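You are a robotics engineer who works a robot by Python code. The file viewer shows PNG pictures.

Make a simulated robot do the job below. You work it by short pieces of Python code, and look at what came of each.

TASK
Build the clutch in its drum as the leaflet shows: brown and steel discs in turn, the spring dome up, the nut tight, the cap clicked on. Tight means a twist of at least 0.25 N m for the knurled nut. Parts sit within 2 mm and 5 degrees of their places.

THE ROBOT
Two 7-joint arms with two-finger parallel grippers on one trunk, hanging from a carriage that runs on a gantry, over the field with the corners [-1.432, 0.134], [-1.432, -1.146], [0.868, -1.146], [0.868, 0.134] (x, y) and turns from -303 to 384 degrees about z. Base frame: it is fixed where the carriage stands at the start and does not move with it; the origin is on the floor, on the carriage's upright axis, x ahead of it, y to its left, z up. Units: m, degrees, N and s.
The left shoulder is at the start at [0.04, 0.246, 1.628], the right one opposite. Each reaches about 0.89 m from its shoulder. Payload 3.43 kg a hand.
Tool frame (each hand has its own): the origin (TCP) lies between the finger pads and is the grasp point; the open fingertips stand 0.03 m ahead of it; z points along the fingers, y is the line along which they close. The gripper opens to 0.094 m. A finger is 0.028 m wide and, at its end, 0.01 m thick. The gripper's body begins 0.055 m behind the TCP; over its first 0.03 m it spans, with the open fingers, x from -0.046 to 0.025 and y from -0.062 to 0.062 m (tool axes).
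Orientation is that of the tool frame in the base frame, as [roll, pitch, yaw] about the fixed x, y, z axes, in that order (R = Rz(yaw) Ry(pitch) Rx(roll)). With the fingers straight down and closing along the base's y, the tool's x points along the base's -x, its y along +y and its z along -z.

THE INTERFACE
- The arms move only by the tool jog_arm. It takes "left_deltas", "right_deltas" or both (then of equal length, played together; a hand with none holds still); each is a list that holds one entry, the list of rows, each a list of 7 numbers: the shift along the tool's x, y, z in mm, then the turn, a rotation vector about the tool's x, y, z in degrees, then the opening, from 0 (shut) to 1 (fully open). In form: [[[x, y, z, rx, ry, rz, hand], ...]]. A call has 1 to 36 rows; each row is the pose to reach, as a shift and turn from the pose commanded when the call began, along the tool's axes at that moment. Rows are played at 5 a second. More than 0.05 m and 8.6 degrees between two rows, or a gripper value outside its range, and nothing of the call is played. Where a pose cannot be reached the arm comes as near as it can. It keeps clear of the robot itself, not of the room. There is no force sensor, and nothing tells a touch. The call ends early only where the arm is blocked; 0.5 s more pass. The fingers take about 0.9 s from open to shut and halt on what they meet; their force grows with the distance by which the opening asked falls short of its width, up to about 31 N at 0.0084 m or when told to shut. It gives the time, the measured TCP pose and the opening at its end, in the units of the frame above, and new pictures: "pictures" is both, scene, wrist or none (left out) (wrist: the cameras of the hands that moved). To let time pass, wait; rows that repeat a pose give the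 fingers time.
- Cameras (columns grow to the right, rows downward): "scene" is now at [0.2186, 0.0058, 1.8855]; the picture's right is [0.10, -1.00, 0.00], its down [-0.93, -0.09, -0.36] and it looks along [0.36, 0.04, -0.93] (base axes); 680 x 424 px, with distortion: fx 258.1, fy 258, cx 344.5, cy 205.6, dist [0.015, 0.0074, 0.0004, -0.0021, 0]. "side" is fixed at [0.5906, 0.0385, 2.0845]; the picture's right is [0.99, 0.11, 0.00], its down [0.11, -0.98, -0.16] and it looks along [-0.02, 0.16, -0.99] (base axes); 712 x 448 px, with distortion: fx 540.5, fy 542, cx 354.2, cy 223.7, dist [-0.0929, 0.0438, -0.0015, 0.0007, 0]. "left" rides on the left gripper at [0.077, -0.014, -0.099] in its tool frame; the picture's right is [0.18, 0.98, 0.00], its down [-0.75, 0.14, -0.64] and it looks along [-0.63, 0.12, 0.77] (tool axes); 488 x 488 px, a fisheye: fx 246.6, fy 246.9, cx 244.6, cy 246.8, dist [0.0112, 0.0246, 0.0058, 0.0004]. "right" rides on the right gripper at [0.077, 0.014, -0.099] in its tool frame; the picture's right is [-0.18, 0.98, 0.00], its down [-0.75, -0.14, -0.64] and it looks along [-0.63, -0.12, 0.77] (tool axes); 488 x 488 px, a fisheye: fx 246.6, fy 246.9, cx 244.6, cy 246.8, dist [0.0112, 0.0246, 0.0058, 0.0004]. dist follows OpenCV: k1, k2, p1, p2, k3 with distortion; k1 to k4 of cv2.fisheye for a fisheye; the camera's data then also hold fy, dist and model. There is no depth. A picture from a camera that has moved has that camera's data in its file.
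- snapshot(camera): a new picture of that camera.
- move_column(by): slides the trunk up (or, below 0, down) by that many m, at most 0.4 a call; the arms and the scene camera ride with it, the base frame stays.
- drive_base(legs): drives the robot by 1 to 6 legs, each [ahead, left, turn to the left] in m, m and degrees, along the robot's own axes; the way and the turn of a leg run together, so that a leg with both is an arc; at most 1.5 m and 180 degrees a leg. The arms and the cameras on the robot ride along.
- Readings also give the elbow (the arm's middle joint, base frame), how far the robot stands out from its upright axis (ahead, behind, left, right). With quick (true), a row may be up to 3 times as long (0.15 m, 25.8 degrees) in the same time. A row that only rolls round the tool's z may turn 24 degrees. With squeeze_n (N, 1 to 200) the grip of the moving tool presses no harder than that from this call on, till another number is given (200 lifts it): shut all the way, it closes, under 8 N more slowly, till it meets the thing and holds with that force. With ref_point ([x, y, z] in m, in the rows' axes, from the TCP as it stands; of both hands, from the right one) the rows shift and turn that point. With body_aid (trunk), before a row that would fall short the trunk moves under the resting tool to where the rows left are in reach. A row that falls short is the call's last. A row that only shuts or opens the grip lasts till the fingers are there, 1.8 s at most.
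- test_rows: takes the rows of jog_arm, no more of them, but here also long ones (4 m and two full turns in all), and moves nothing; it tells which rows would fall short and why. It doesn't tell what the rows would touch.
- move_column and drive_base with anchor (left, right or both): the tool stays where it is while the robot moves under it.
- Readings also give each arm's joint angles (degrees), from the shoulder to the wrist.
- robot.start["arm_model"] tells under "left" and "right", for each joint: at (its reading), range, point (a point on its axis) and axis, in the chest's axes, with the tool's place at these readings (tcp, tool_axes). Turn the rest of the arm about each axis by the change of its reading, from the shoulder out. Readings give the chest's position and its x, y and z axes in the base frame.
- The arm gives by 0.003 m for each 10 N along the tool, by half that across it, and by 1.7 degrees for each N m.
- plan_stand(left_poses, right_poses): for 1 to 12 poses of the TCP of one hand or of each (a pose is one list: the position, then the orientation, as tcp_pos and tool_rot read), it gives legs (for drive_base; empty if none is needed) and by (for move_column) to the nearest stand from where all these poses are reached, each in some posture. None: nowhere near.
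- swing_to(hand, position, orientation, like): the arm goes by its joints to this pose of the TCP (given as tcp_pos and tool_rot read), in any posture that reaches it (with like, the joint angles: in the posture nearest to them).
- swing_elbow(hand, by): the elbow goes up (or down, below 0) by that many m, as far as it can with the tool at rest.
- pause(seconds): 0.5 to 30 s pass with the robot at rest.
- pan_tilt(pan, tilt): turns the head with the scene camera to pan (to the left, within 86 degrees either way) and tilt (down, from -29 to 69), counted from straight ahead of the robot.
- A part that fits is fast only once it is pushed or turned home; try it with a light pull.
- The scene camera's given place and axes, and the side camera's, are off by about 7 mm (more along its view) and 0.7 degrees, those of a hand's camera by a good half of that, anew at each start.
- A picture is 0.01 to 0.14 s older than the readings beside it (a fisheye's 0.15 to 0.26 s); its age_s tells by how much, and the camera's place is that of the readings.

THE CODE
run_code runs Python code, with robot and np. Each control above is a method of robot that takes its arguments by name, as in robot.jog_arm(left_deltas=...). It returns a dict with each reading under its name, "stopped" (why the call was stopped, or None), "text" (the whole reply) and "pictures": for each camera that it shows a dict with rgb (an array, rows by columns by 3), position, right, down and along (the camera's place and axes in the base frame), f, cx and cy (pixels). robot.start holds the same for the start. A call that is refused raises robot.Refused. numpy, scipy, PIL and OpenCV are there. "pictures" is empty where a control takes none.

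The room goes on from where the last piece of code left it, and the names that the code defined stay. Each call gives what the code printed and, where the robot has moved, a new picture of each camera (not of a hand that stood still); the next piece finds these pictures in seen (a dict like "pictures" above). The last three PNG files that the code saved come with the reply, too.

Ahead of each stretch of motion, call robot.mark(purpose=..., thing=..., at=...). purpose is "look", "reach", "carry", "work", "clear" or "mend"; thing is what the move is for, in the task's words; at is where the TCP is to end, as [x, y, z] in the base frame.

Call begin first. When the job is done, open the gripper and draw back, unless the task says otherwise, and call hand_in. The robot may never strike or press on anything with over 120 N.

Request:
begin()

```text
The code runs in /workdir/runs/start0.
clock: 0.0
left_tcp_pos: [0.2396, 0.2119, 1.1846]
left_tool_rot: [180.0, 0.0, -179.9]
left_opening: 0.094
left_joint angles: [-31.9, 7.4, -9.9, 135.4, 4.2, -102.8, 8.2]
left_elbow: [-0.1123, 0.2858, 1.3271]
right_tcp_pos: [0.5404, 0.0144, 1.2033]
right_tool_rot: [179.9, 0.0, -179.9]
right_opening: 0.0938
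right_joint angles: [28.8, -13.6, -26.3, 69.1, 8.7, -100.8, 20.9]
right_elbow: [0.2198, -0.1522, 1.3574]
trunk travel left (down, up): [-0.781, 0.0]
robot x, y, heading: [-0.0005, 0.0016, -0.1]
stands out: [0.59, 0.182, 0.344, 0.315]
chest position: [0.0007, 0.0001, 1.6283]
chest axes: [[1.0, 0.0, 0.0], [0.0, 1.0, 0.0], [0.0, 0.0, 1.0]]
head pan, tilt: [5.6, 68.8]
at 0 s; pictures: scene, right, left, side
```

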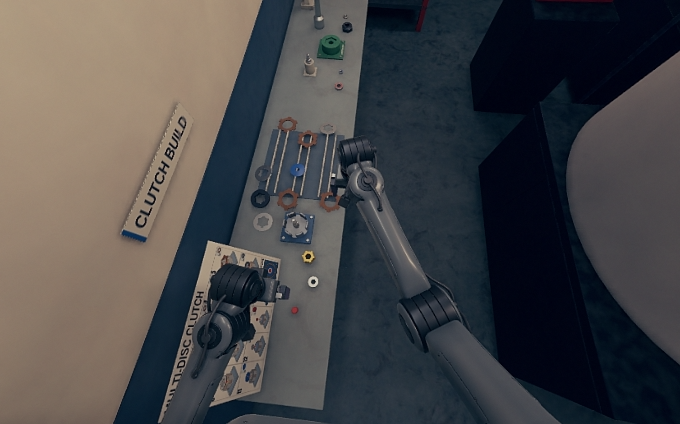

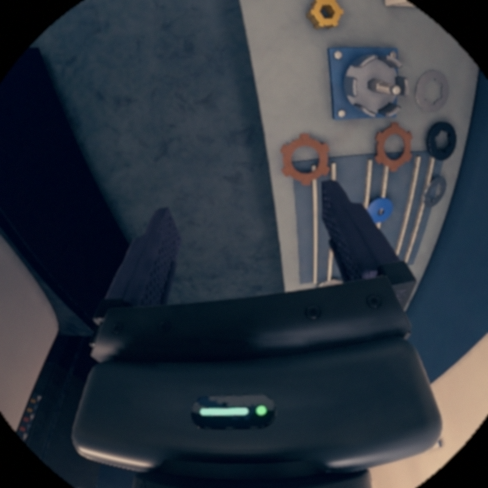

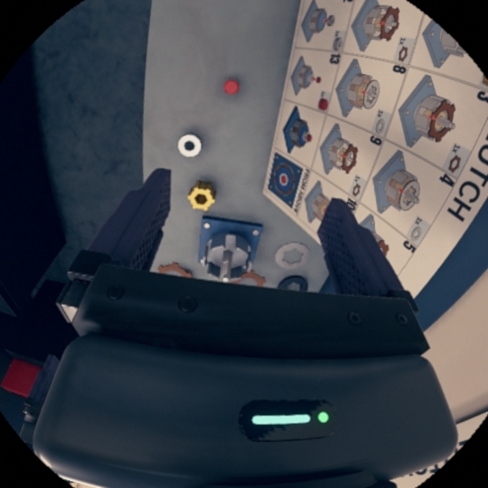

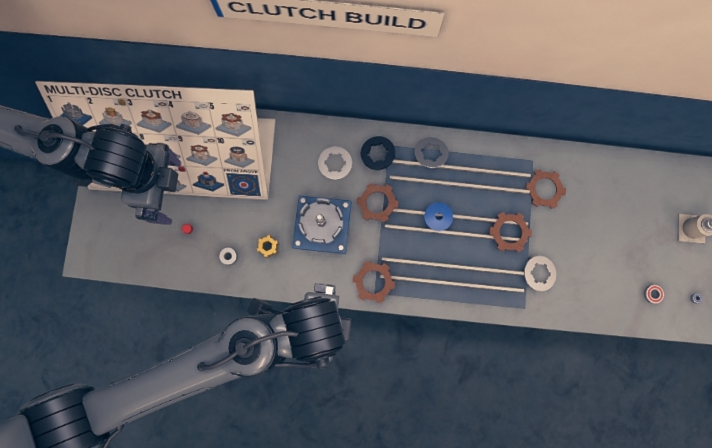

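```python
import numpy as np, cv2, json
from PIL import Image
S=robot.start
print(S.keys())
for k,v in S['pictures'].items():
    print(k,{a:(b if a!='rgb' else b.shape) for a,b in v.items()})
print(S['arm_model'])
def crop(img,box,s,name):
    x0,y0,x1,y1=box
    im=Image.fromarray(img[y0:y1,x0:x1]).resize(((x1-x0)*s,(y1-y0)*s),Image.BICUBIC)
    im.save(name)
P=S['pictures']
crop(P['side']['rgb'],(20,70,300,220),5,'a.png')
crop(P['side']['rgb'],(170,120,590,320),4,'b.png')
crop(P['left']['rgb'],(244,0,488,300),4,'c.png')
```

```text
dict_keys(['stopped', 'text', 'clock', 'left_tcp_pos', 'left_tool_rot', 'left_opening', 'left_joint angles', 'left_elbow', 'right_tcp_pos', 'right_tool_rot', 'right_opening', 'right_joint angles', 'right_elbow', 'trunk travel left (down, up)', 'robot x, y, heading', 'stands out', 'chest position', 'chest axes', 'head pan, tilt', 'pictures', 'arm_model'])
scene {'position': array([0.2186, 0.0058, 1.8855]), 'right': array([ 0.0979, -0.9952,  0.    ]), 'down': array([-0.9276, -0.0912, -0.3624]), 'along': array([ 0.3606,  0.0355, -0.932 ]), 'f': 258.1, 'cx': 344.5, 'cy': 205.6, 'fy': 258.0, 'dist': array([ 0.015 ,  0.0074,  0.0004, -0.0021,  0.    ]), 'model': 'radial', 'age_s': 0.026, 'rgb': (424, 680, 3)}
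right {'position': array([0.4613, 0.0297, 1.3017]), 'right': array([ 1.833e-01,  9.830e-01, -2.000e-04]), 'down': array([ 0.7535, -0.1404,  0.6423]), 'along': array([ 0.6313, -0.1179, -0.7664]), 'f': 246.6, 'cx': 244.6, 'cy': 246.8, 'fy': 246.9, 'dist': array([0.0112, 0.0246, 0.0058, 0.0004]), 'model': 'fisheye', 'age_s': 0.174, 'rgb': (488, 488, 3)}
left {'position': array([0.1641, 0.1981, 1.2841]), 'right': array([-1.850e-01,  9.827e-01,  2.000e-04]), 'down': array([0.7534, 0.1417, 0.642 ]), 'along': array([ 0.6309,  0.1189, -0.7667]), 'f': 246.6, 'cx': 244.6, 'cy': 246.8, 'fy': 246.9, 'dist': array([0.0112, 0.0246, 0.0058, 0.0004]), 'model': 'fisheye', 'age_s': 0.239, 'rgb': (488, 488, 3)}
side {'position': array([0.5906, 0.0385, 2.0845]), 'right': array([0.994 , 0.1095, 0.    ]), 'down': array([ 0.1082, -0.9817, -0.1566]), 'along': array([-0.0172,  0.1557, -0.9877]), 'f': 540.5, 'cx': 354.2, 'cy': 223.7, 'fy': 542.0, 'dist': array([-0.0929,  0.0438, -0.0015,  0.0007,  0.    ]), 'model': 'radial', 'age_s': 0.087, 'rgb': (448, 712, 3)}
{'left': {'at': [-31.87, 7.38, -9.93, 135.38, 4.24, -102.8, 8.18], 'range': [[-66.0, 170.0], [-23.0, 147.0], [-147.0, 147.0], [2.0, 144.0], [-84.0, 84.0], [-115.0, 115.0], [-172.0, 172.0]], 'point': [[0.04, 0.1732, 0.0], [0.04, 0.2462, 0.0], [-0.0132, 0.2592, -0.0856], [-0.1116, 0.2844, -0.3022], [0.1647, 0.2235, -0.2702], [0.2401, 0.2126, -0.2529], [0.2401, 0.2126, -0.3079]], 'axis': [[0.0, -1.0, 0.0], [0.8492, 0.0, -0.528], [0.5237, -0.1285, 0.8422], [-0.2133, -0.9768, -0.0164], [-0.2192, 0.0315, 0.9752], [-0.1423, -0.9898, 0.0], [0.0001, 0.0, 1.0]], 'slides': [False, False, False, False, False, False, False], 'tcp': [0.2401, 0.2126, -0.4429], 'tool_axes': [[-1.0, 0.0001, 0.0001], [0.0001, 1.0, 0.0], [-0.0001, 0.0, -1.0]]}, 'right': {'at':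 [28.76, -13.63, -26.32, 69.13, 8.66, -100.78, 20.86], 'range': [[-66.0, 170.0], [-23.0, 147.0], [-147.0, 147.0], [2.0, 144.0], [-84.0, 84.0], [-115.0, 115.0], [-172.0, 172.0]], 'point': [[0.04, -0.1732, 0.0], [0.04, -0.2462, 0.0], [0.0875, -0.2222, -0.0866], [0.2214, -0.1529, -0.2723], [0.4686, -0.0131, -0.2506], [0.5403, 0.0143, -0.236], [0.5403, 0.0143, -0.291]], 'axis': [[0.0, -1.0, 0.0], [-0.8766, 0.0, -0.4812], [0.4676, 0.2356, -0.852], [0.4904, -0.8711, 0.0282], [0.175, 0.0666, -0.9823], [0.3562, -0.9344, 0.0], [0.0001, 0.0, -1.0]], 'slides': [False, False, False, False, False, False, False], 'tcp': [0.5403, 0.0143, -0.426], 'tool_axes': [[-1.0, -0.0001, -0.0001], [-0.0001, 1.0, 0.0], [0.0001, 0.0, -1.0]]}}
at 0 s; pictures: a.png, b.png, c.png
```

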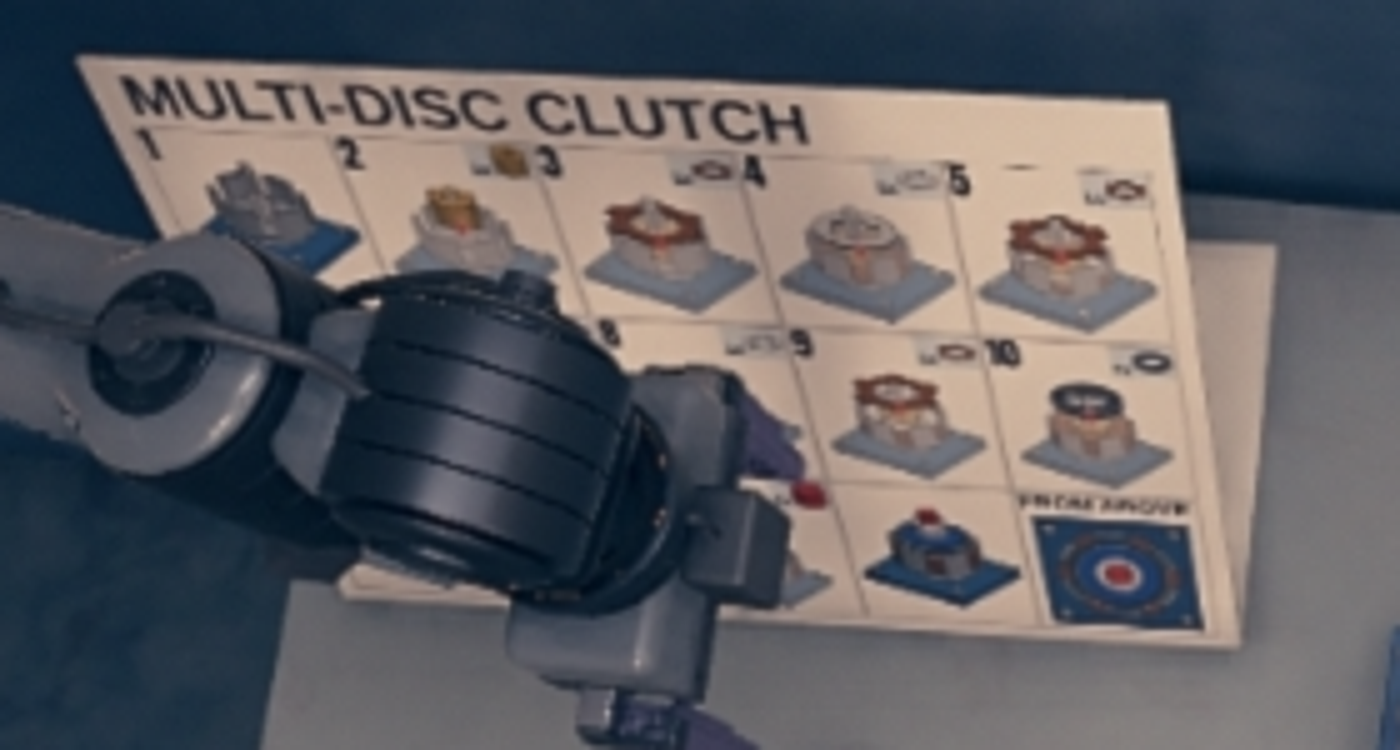

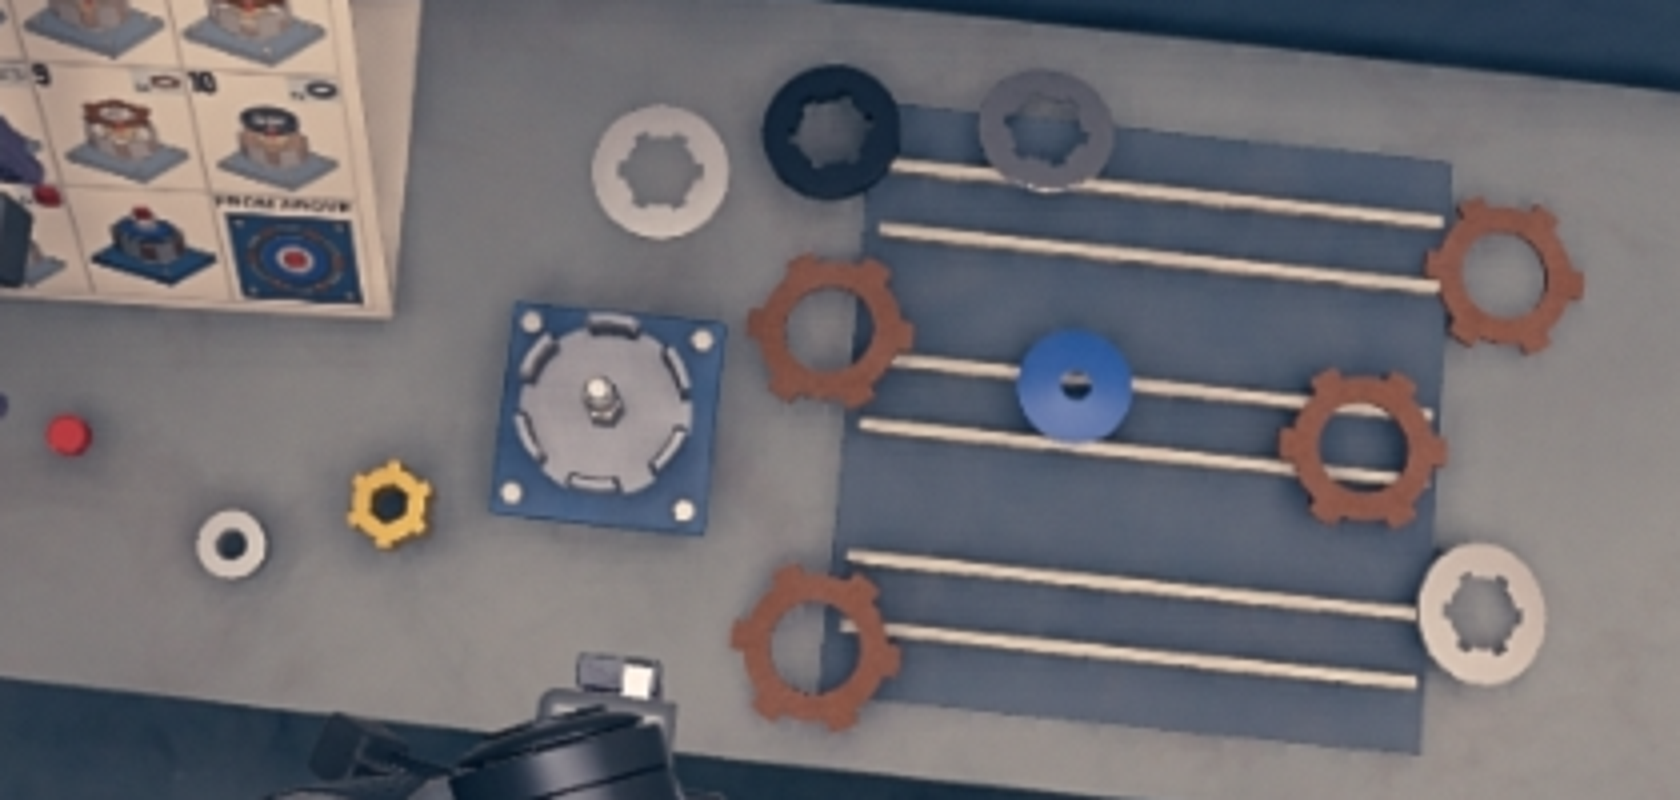

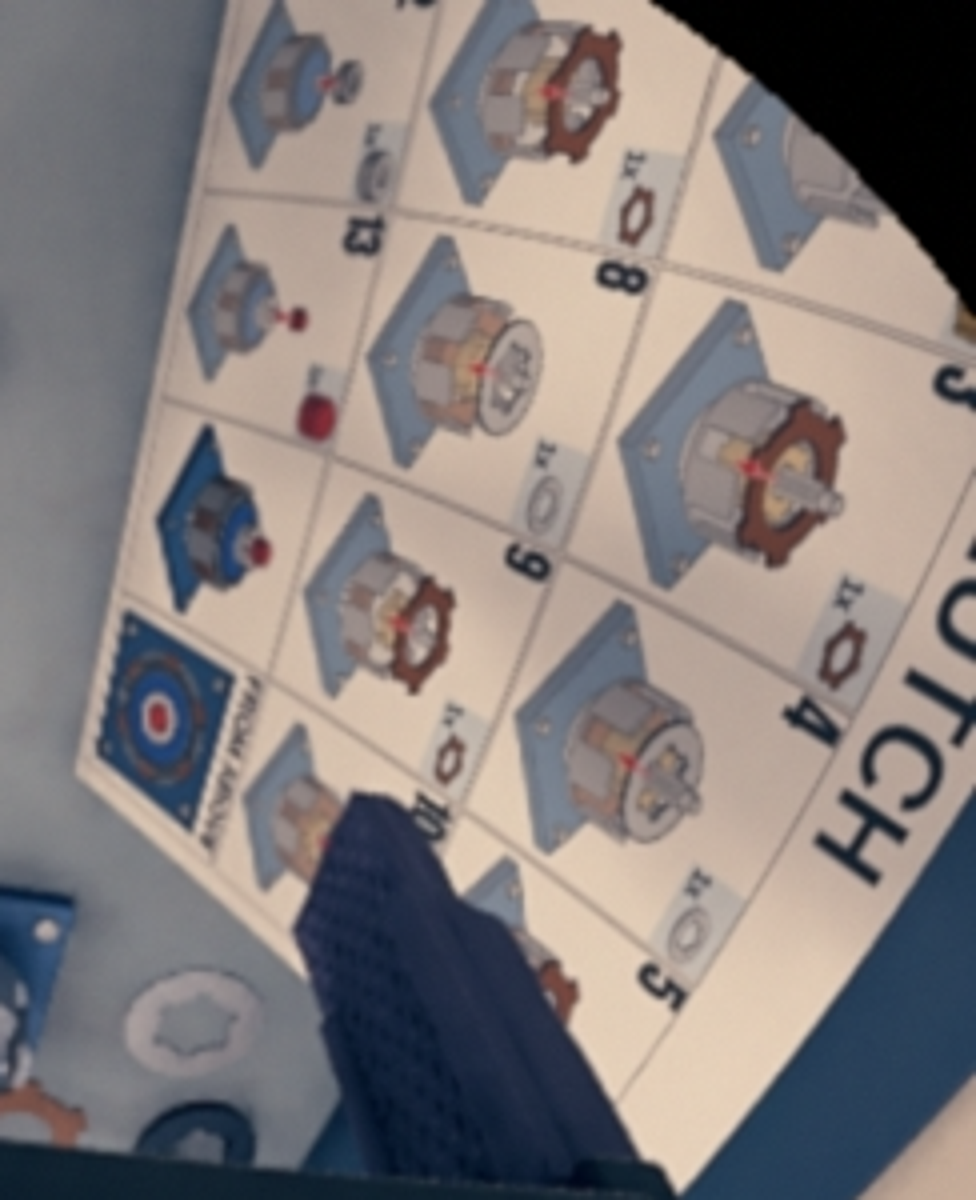

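```python
crop(P['scene']['rgb'],(230,100,370,330),6,'a.png')
crop(P['right']['rgb'],(260,0,488,300),5,'b.png')
crop(P['left']['rgb'],(140,60,340,310),5,'c.png')
```

```text
at 0 s; pictures: a.png, b.png, c.png
```

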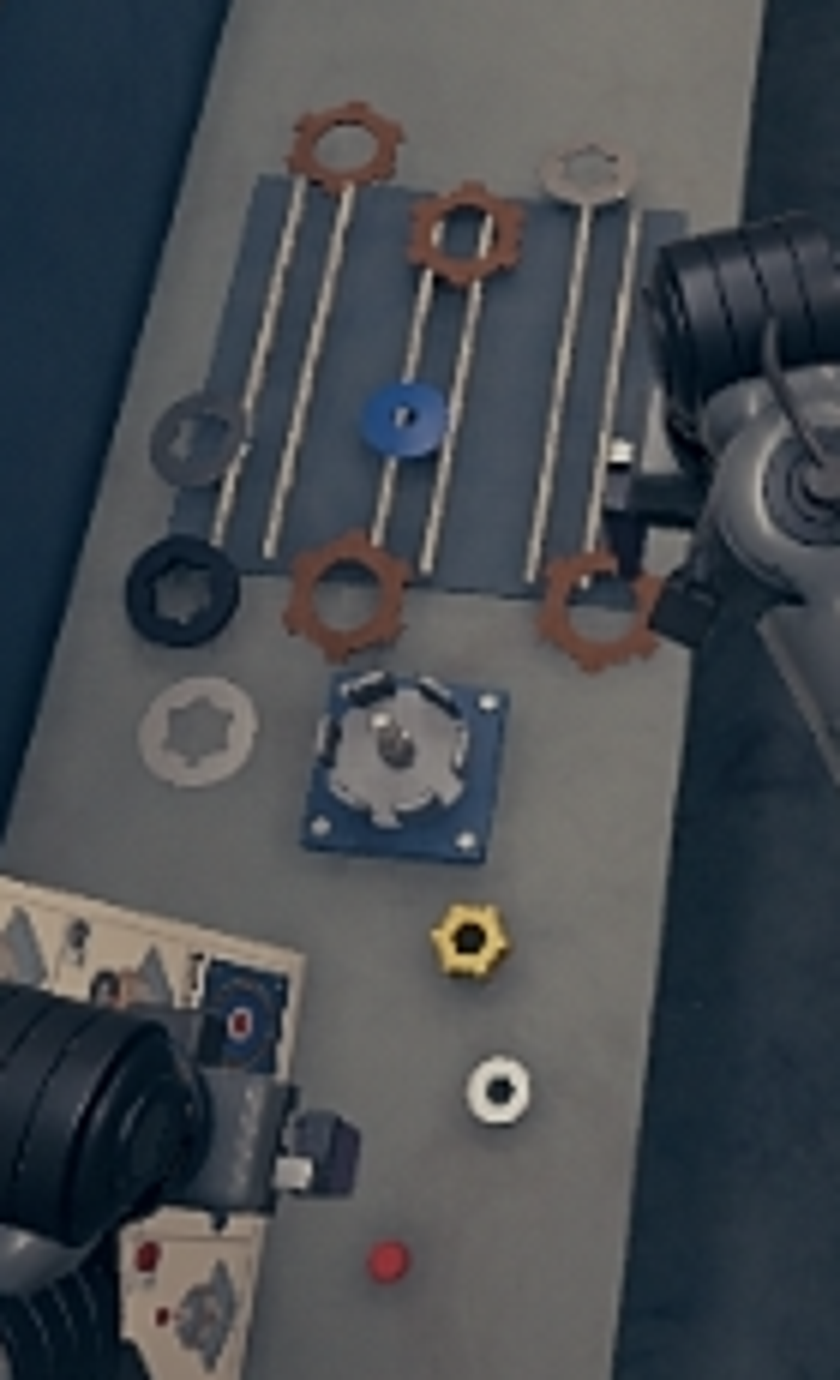

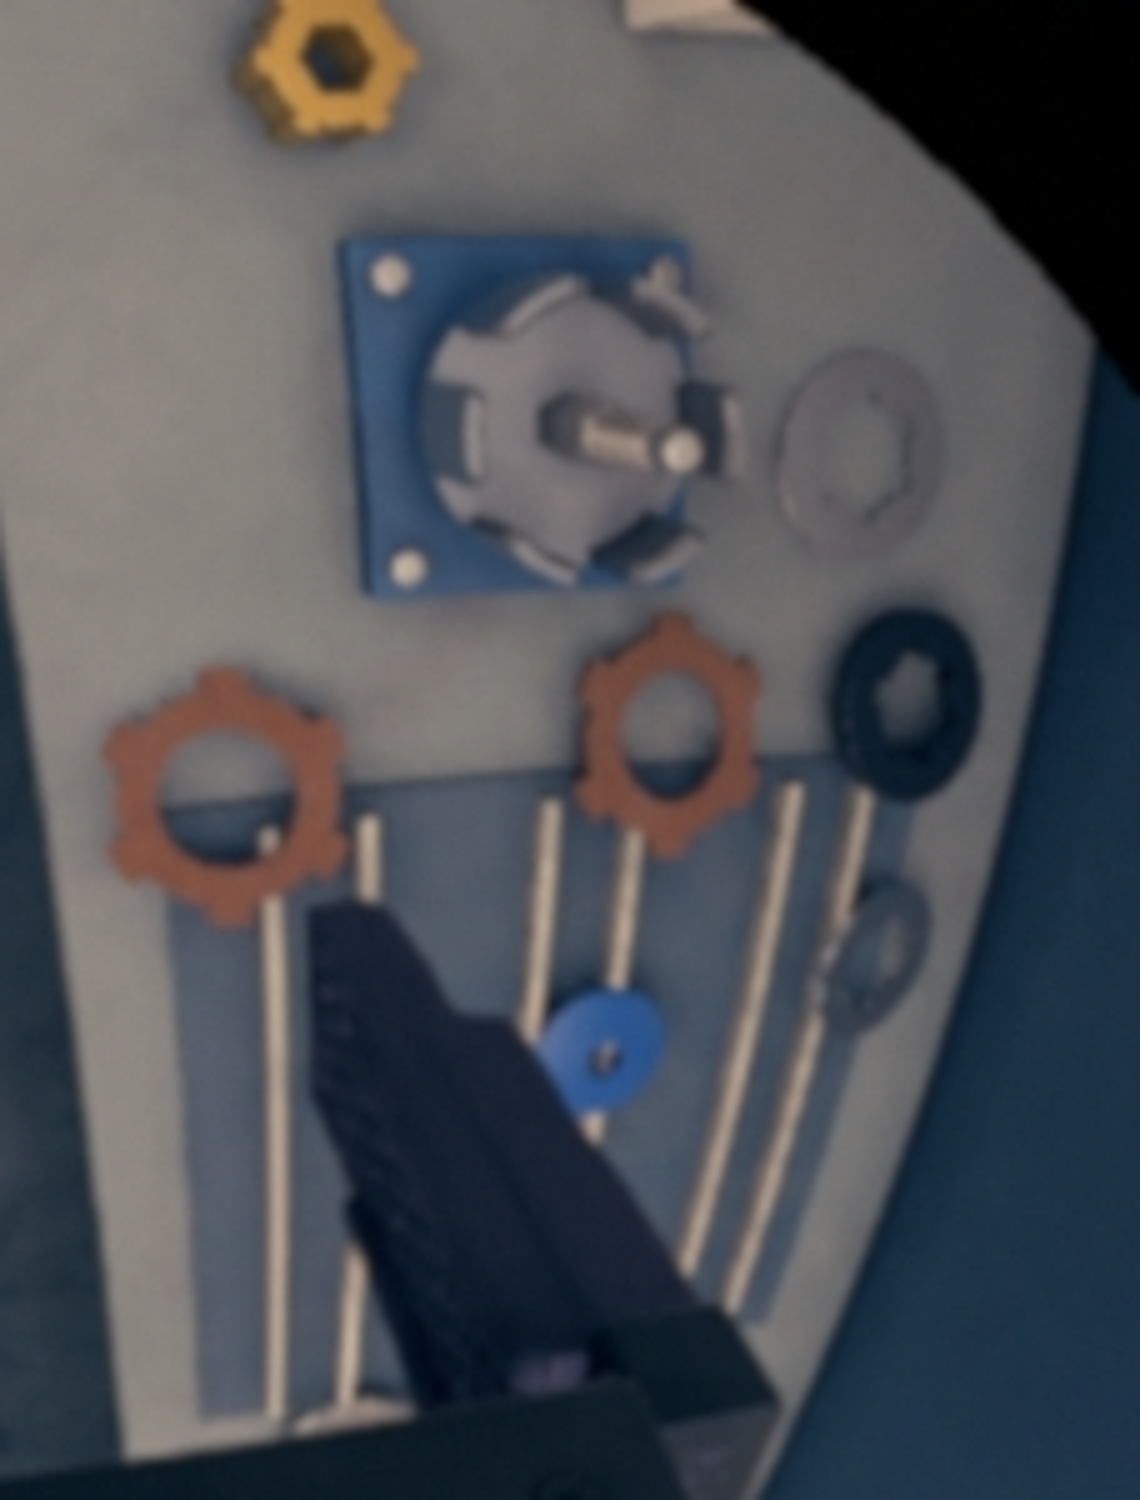

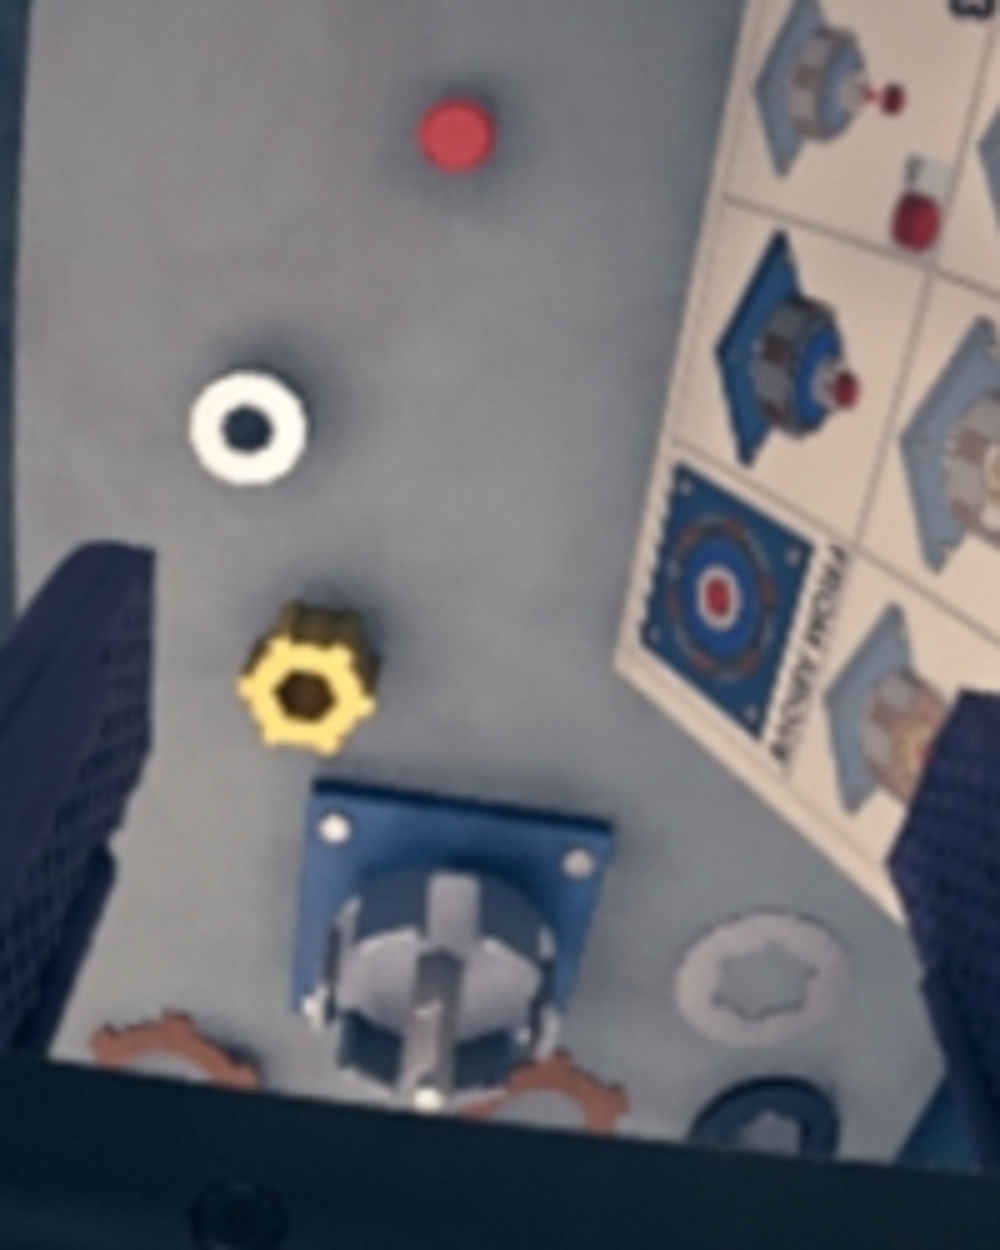

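```python
from scipy.spatial.transform import Rotation as Rot
from scipy.optimize import least_squares
def camR(c):
    R=np.array([c['right'],c['down'],c['along']],float)
    U,_,Vt=np.linalg.svd(R); return U@Vt   # world->cam
def proj(c,X):
    X=np.atleast_2d(np.array(X,float)); Y=(X-c['position'])@camR(c).T
    d=c['dist']
    if c['model']=='fisheye':
        r=np.hypot(Y[:,0],Y[:,1]); th=np.arctan2(r,Y[:,2])
        t=th*(1+d[0]*th**2+d[1]*th**4+d[2]*th**6+d[3]*th**8)
        s=t/np.maximum(r,1e-12); x=Y[:,0]*s; y=Y[:,1]*s
    else:
        a=Y[:,0]/Y[:,2]; b=Y[:,1]/Y[:,2]; r2=a*a+b*b
        k=1+d[0]*r2+d[1]*r2**2+d[4]*r2**3
        x=a*k+2*d[2]*a*b+d[3]*(r2+2*a*a); y=b*k+d[2]*(r2+2*b*b)+2*d[3]*a*b
    return np.stack([c['f']*x+c['cx'],c['fy']*y+c['cy']],1)
def ray(c,uv):
    uv=np.atleast_2d(np.array(uv,float)); d=c['dist']
    x=(uv[:,0]-c['cx'])/c['f']; y=(uv[:,1]-c['cy'])/c['fy']
    if c['model']=='fisheye':
        t=np.hypot(x,y); th=t.copy()
        for i in range(20):
            f=th*(1+d[0]*th**2+d[1]*th**4+d[2]*th**6+d[3]*th**8)-t
            th-=f/(1+3*d[0]*th**2+5*d[1]*th**4+7*d[2]*th**6+9*d[3]*th**8)
        s=np.sin(th)/np.maximum(t,1e-12); v=np.stack([x*s,y*s,np.cos(th)],1)
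    else:
        a=x.copy();b=y.copy()
        for i in range(30):
            r2=a*a+b*b;k=1+d[0]*r2+d[1]*r2**2+d[4]*r2**3
            a,b=(x-2*d[2]*a*b-d[3]*(r2+2*a*a))/k,(y-d[2]*(r2+2*b*b)-2*d[3]*a*b)/k
        v=np.stack([a,b,np.ones_like(a)],1); v/=np.linalg.norm(v,axis=1)[:,None]
    return v@camR(c)
def onz(c,uv,z):
    v=ray(c,uv); t=(z-c['position'][2])/v[:,2]; return c['position']+v*t[:,None]
def tri(obs):
    A=np.zeros((3,3));b=np.zeros(3)
    for c,uv in obs:
        v=ray(c,uv)[0]; M=np.eye(3)-np.outer(v,v); A+=M; b+=M@c['position']
    X=np.linalg.solve(A,b)
    return X,[np.round(proj(c,X)[0]-uv,1) for c,uv in obs]
def cp(box,s,x,y): return np.array([box[0]+(x+0.5)/s-0.5,box[1]+(y+0.5)/s-0.5])
sd=lambda x,y:(P['side'],cp((170,120),4,x,y))
sc=lambda x,y:(P['scene'],cp((230,100),6,x,y))
rr=lambda x,y:(P['right'],cp((260,0),5,x,y))
ll=lambda x,y:(P['left'],cp((140,60),5,x,y))
pts={'cap':[sd(69,436),sc(388,1262),ll(457,135)],
'nut':[sd(231,544),sc(498,1091),ll(247,429)],
'hub':[sd(389,504),sc(468,938),ll(305,695),rr(337,60)],
'bolt--':[sd(511,493),sc(466,841),ll(334,828),rr(390,274)],
'bolt-+':[sd(531,321),sc(320,826),ll(578,862),rr(665,272)],
'bolt+-':[sd(684,511),sc(489,703),rr(407,567)],
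'shaft':[sd(598,388),sc(379,720),ll(428,1098),rr(680,452)],
'steelA':[sd(661,172),sc(198,731),ll(762,979),rr(862,455)],
'black':[sd(832,131),sc(183,590),rr(908,703)],
'steelB':[sd(1046,130),sc(199,438),rr(876,955)],
'brownA':[sd(830,330),sc(348,596),rr(671,735)],
'brownB':[sd(816,648),sc(602,610),rr(228,796)],
'spring':[sd(1075,386),sc(404,416),rr(605,1056)],
'brownC':[sd(1363,447),sc(466,234)],
'brownD':[sd(1505,276),sc(346,147)],
'steelC':[sd(1482,614),sc(589,172)],
}
for k,o in pts.items():
    X,r=tri(o); print(k,np.round(X,4),r)
```

```text
cap [0.1896 0.181  0.8733] [array([-0. , -2.2]), array([ 1.2, -0.1]), array([-0.4, -0.1])]
nut [0.2941 0.1286 0.8842] [array([-0.2, -1.8]), array([ 1.1, -0.3]), array([-0.1, -0.4])]
hub [0.3829 0.1601 0.9036] [array([-0.2, -2.3]), array([ 0.6, -0.4]), array([-0.2,  0.1]), array([-1.9, -0.4])]
bolt-- [0.4477 0.1744 0.8904] [array([-0.2, -2. ]), array([ 0.3, -0.4]), array([-0.5, -0.1]), array([-1.7, -0.3])]
bolt-+ [0.447  0.2713 0.8909] [array([-0.1, -1.6]), array([ 0.1, -0.1]), array([-0.8,  0.2]), array([-1.1, -0.3])]
bolt+- [0.5442 0.1735 0.891 ] [array([-0.5, -1.4]), array([ 0.2, -0.6]), array([-1.6, -0.4])]
shaft [0.4967 0.2233 0.9801] [array([-0.1, -1.9]), array([ 0.3, -0.3]), array([-0.8,  0. ]), array([-1.3, -0.8])]
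steelA [0.5084 0.3704 0.8732] [array([-0.3, -1.8]), array([ 0.3, -0. ]), array([-0.9,  0.2]), array([-0.7, -0.2])]
black [0.6041 0.3978 0.8884] [array([-0.4, -0.4]), array([0.1, 0. ]), array([-0.3,  0.5])]
steelB [0.7263 0.4152 0.8808] [array([-0.6, -0.8]), array([0. , 0.1]), array([-0.7,  0.8])]
brownA [0.6141 0.284  0.8854] [array([-0.7, -0.9]), array([ 0.1, -0.4]), array([-0.9, -0.1])]
brownB [0.6258 0.1075 0.8754] [array([-0.4, -1.5]), array([ 0.1, -0.6]), array([-1.9, -0.6])]
spring [0.7539 0.2665 0.893 ] [array([-0.6, -1.2]), array([ 0.1, -0.1]), array([-1.1,  0.5])]
brownC [0.924  0.2493 0.8786] [array([0. , 0.2]), array([-0.1, -0. ])]
brownD [1.004  0.36   0.8679] [array([0. , 0.4]), array([-0.2, -0. ])]
steelC [1.0031 0.1638 0.8632] [array([0. , 0.1]), array([-0.1, -0. ])]
at 0 s; pictures: none, as the robot has not moved
```

```python
def gridcrop(img,box,s,name,step=20,gain=1.0):
    x0,y0,x1,y1=box
    im=cv2.resize(img[y0:y1,x0:x1],None,fx=s,fy=s,interpolation=cv2.INTER_CUBIC)
    im=np.clip(im.astype(float)*gain,0,255).astype(np.uint8)
    for x in range((x0//step+1)*step,x1,step):
        X=int((x-x0+.5)*s); cv2.line(im,(X,0),(X,8),(0,255,0),1); cv2.putText(im,str(x),(X-10,20),0,0.35,(0,255,0),1)
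    for y in range((y0//step+1)*step,y1,step):
        Y=int((y-y0+.5)*s); cv2.line(im,(0,Y),(8,Y),(0,255,0),1); cv2.putText(im,str(y),(10,Y+4),0,0.35,(0,255,0),1)
    Image.fromarray(im).save(name)
gridcrop(P['scene']['rgb'],(0,0,680,424),2,'a.png',gain=1.5)
gridcrop(P['side']['rgb'],(0,0,712,448),2,'b.png',gain=1.3)
crop(P['side']['rgb'],(285,130,465,260),9,'c.png')
```

```text
at 0 s; pictures: a.png, b.png, c.png
```

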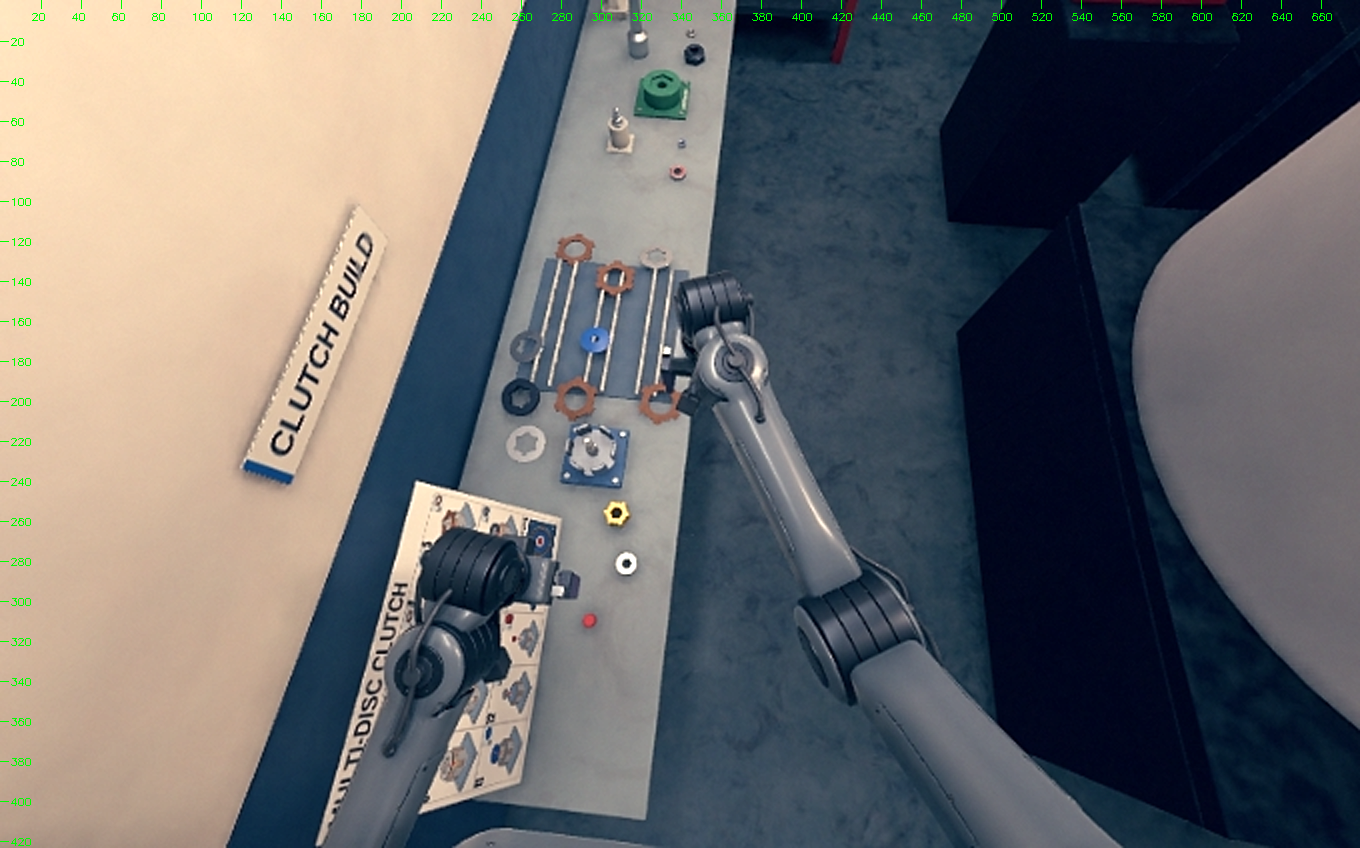

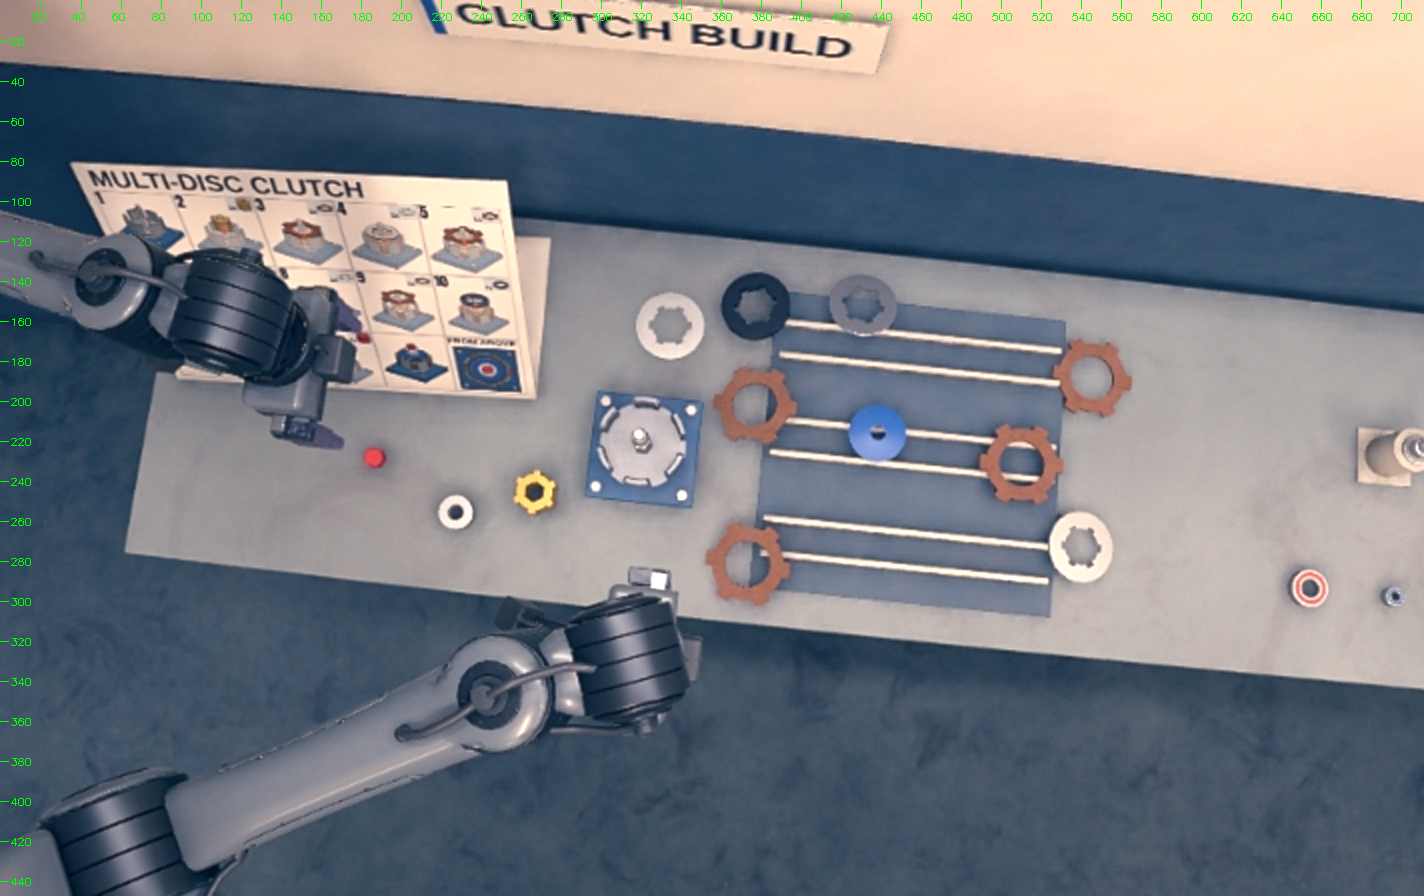

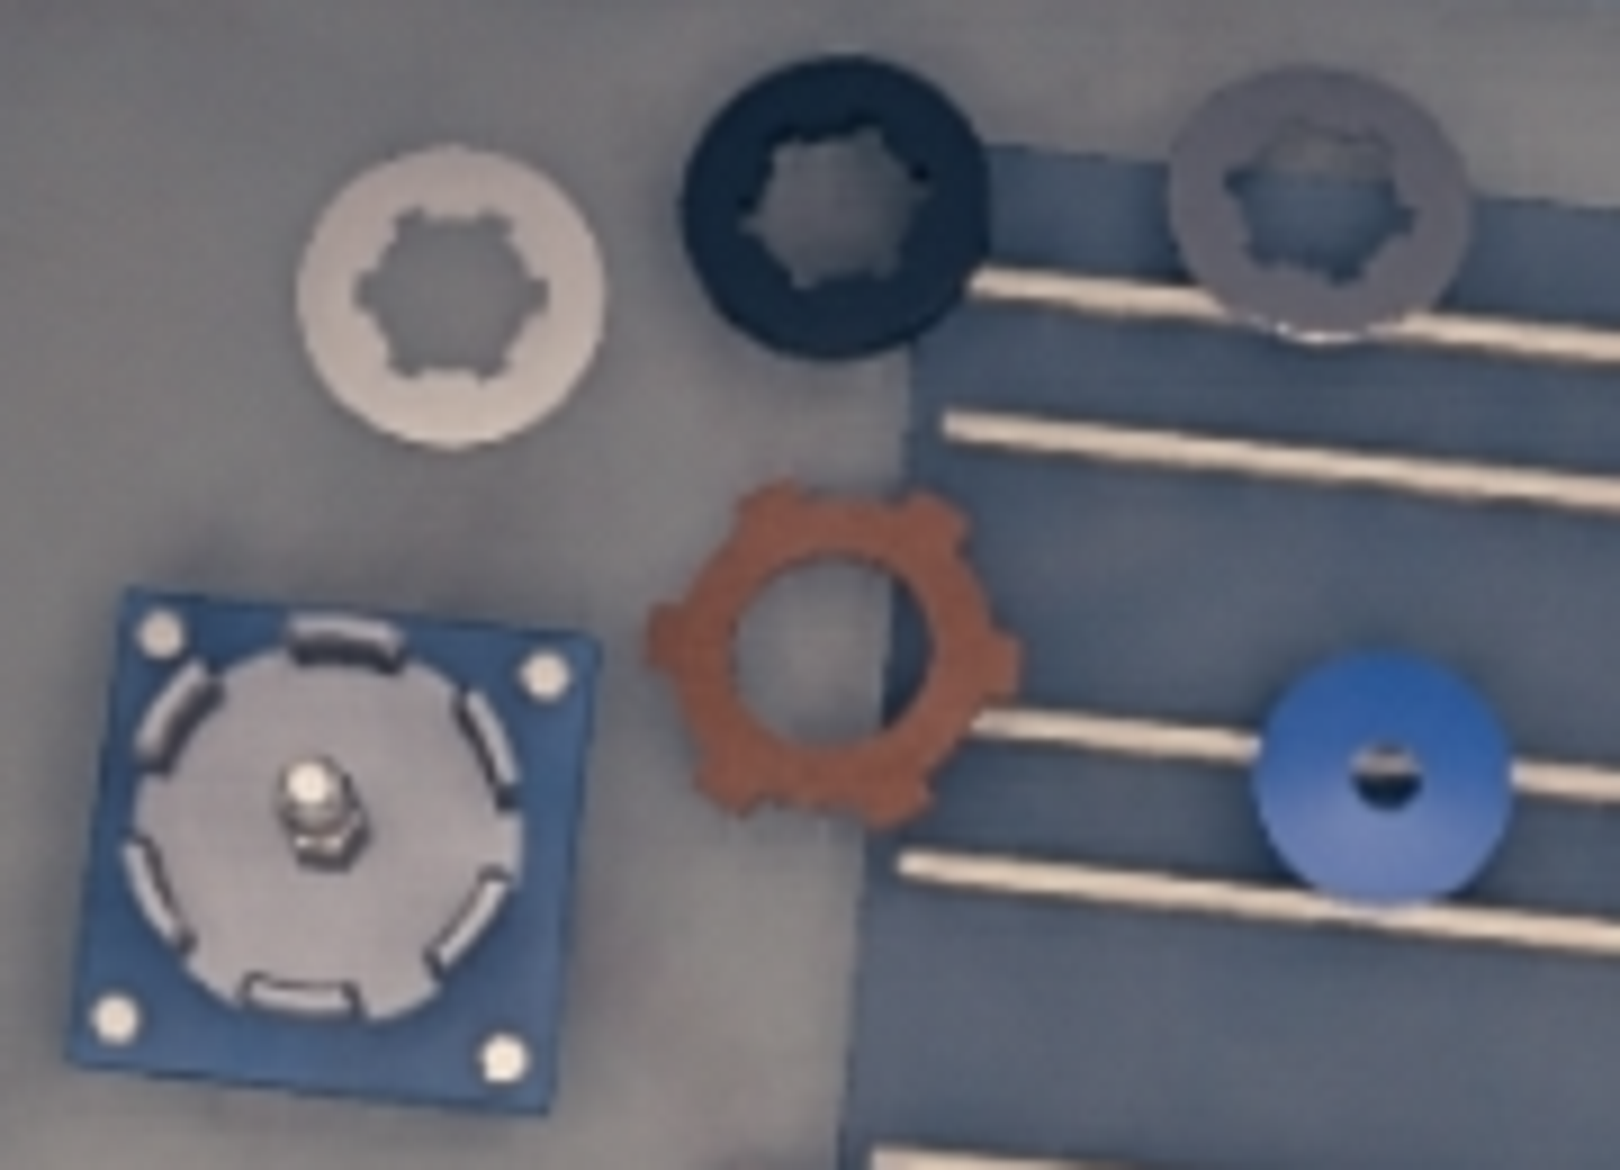

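```python
s2=lambda x,y:(P['side'],cp((0,0),2,x,y)); c2=lambda x,y:(P['scene'],cp((0,0),2,x,y))
more={'leaf_tr':[s2(507,181),c2(416,482)],
'leaf_br':[s2(535,398),c2(561,517),ll(616,668)],
'leaf_tl':[s2(71,162),c2(316,846)],
'bench_fl':[s2(125,552),c2(646,819)],
'sign_br':[s2(877,73),c2(388,241)],
'mat_fr':[sd(1420,753),sc(686,213)],
'mat_br':[sd(1451,162),sc(260,174)],
'rail2_l':[sd(881,230),sc(269,557),rr(792,785)],
'rail4_l':[sd(861,424),sc(427,573),rr(550,800)],
'rail5_l':[sd(848,555),sc(532,581),rr(368,817)],
'rail6_r':[sd(1415,682),sc(635,209)],
'base--':[sd(489,514),sc(485,862),ll(315,795),rr(345,240)],
'base-+':[sd(517,301),sc(302,848),ll(612,832)],
}
for k,o in more.items():
    X,r=tri(o); print(k,np.round(X,4),r)
print(onz(P['side'],[(300,112),(600,143),(100,280),(600,334)],0.868))
for a in [('left',),('right',)]:
    pass
print(robot.plan_stand(right_poses=[[0.19,0.18,0.9,180,0,-90],[0.497,0.223,1.05,180,0,-90],[1.0,0.36,0.9,180,0,-90],[1.0,0.16,0.9,180,0,-90],[0.6,0.4,0.9,180,0,-90],[0.62,0.1,0.9,180,0,-90]]))
```

```text
leaf_tr [0.3591 0.4184 1.1391] [array([-0.4, -1.4]), array([ 1. , -0.1])]
leaf_br [0.3659 0.2681 0.8779] [array([ 0.2, -1.7]), array([0.5, 0.2]), array([-1.2, -0. ])]
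leaf_tl [-0.0557  0.3928  1.1543] [array([-1.2, -2.2]), array([ 2.4, -1.3])]
bench_fl [-0.0948  0.0402  0.8541] [array([-0., -2.]), array([ 1.5, -0.2])]
sign_br [0.6789 0.4897 1.2698] [array([-0. , -0.3]), array([0.2, 0. ])]
mat_fr [0.9733 0.0825 0.8611] [array([-0. , -0.1]), array([0., 0.])]
mat_br [0.9668 0.4218 0.8738] [array([0.1, 0.8]), array([-0.4, -0. ])]
rail2_l [0.6371 0.3441 0.8869] [array([-0.7, -0.7]), array([ 0.1, -0.3]), array([-0.7,  0. ])]
rail4_l [0.637  0.2325 0.8858] [array([-0.7, -0.9]), array([-0. , -0.5]), array([-1.2, -0.2])]
rail5_l [0.6376 0.1586 0.8853] [array([-0.5, -0.9]), array([-0.1, -0.3]), array([-1.4,  0. ])]
rail6_r [0.9638 0.1214 0.8737] [array([-0. , -0.2]), array([0.1, 0. ])]
base-- [0.4365 0.1627 0.8845] [array([-0. , -2.3]), array([-0.2, -0.5]), array([-1.7, -0.7]), array([-1.7, -0. ])]
base-+ [0.4356 0.2831 0.8797] [array([-0.5, -1.2]), array([ 0.3, -0.5]), array([-0.8, -0.7])]
[[0.41269588 0.48136977 0.868     ]
 [1.12924716 0.48646801 0.868     ]
 [0.00520165 0.03671414 0.868     ]
 [1.14734267 0.0409555  0.868     ]]
{'stopped': None, 'text': 'legs: [[0.375, -0.225, 0.0], [0.0, 0.0, 90.0]]\nby: -0.5', 'legs': [[0.375, -0.225, 0.0], [0.0, 0.0, 90.0]], 'by': -0.5, 'pictures': {}}
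at 0 s; pictures: scene, side
```

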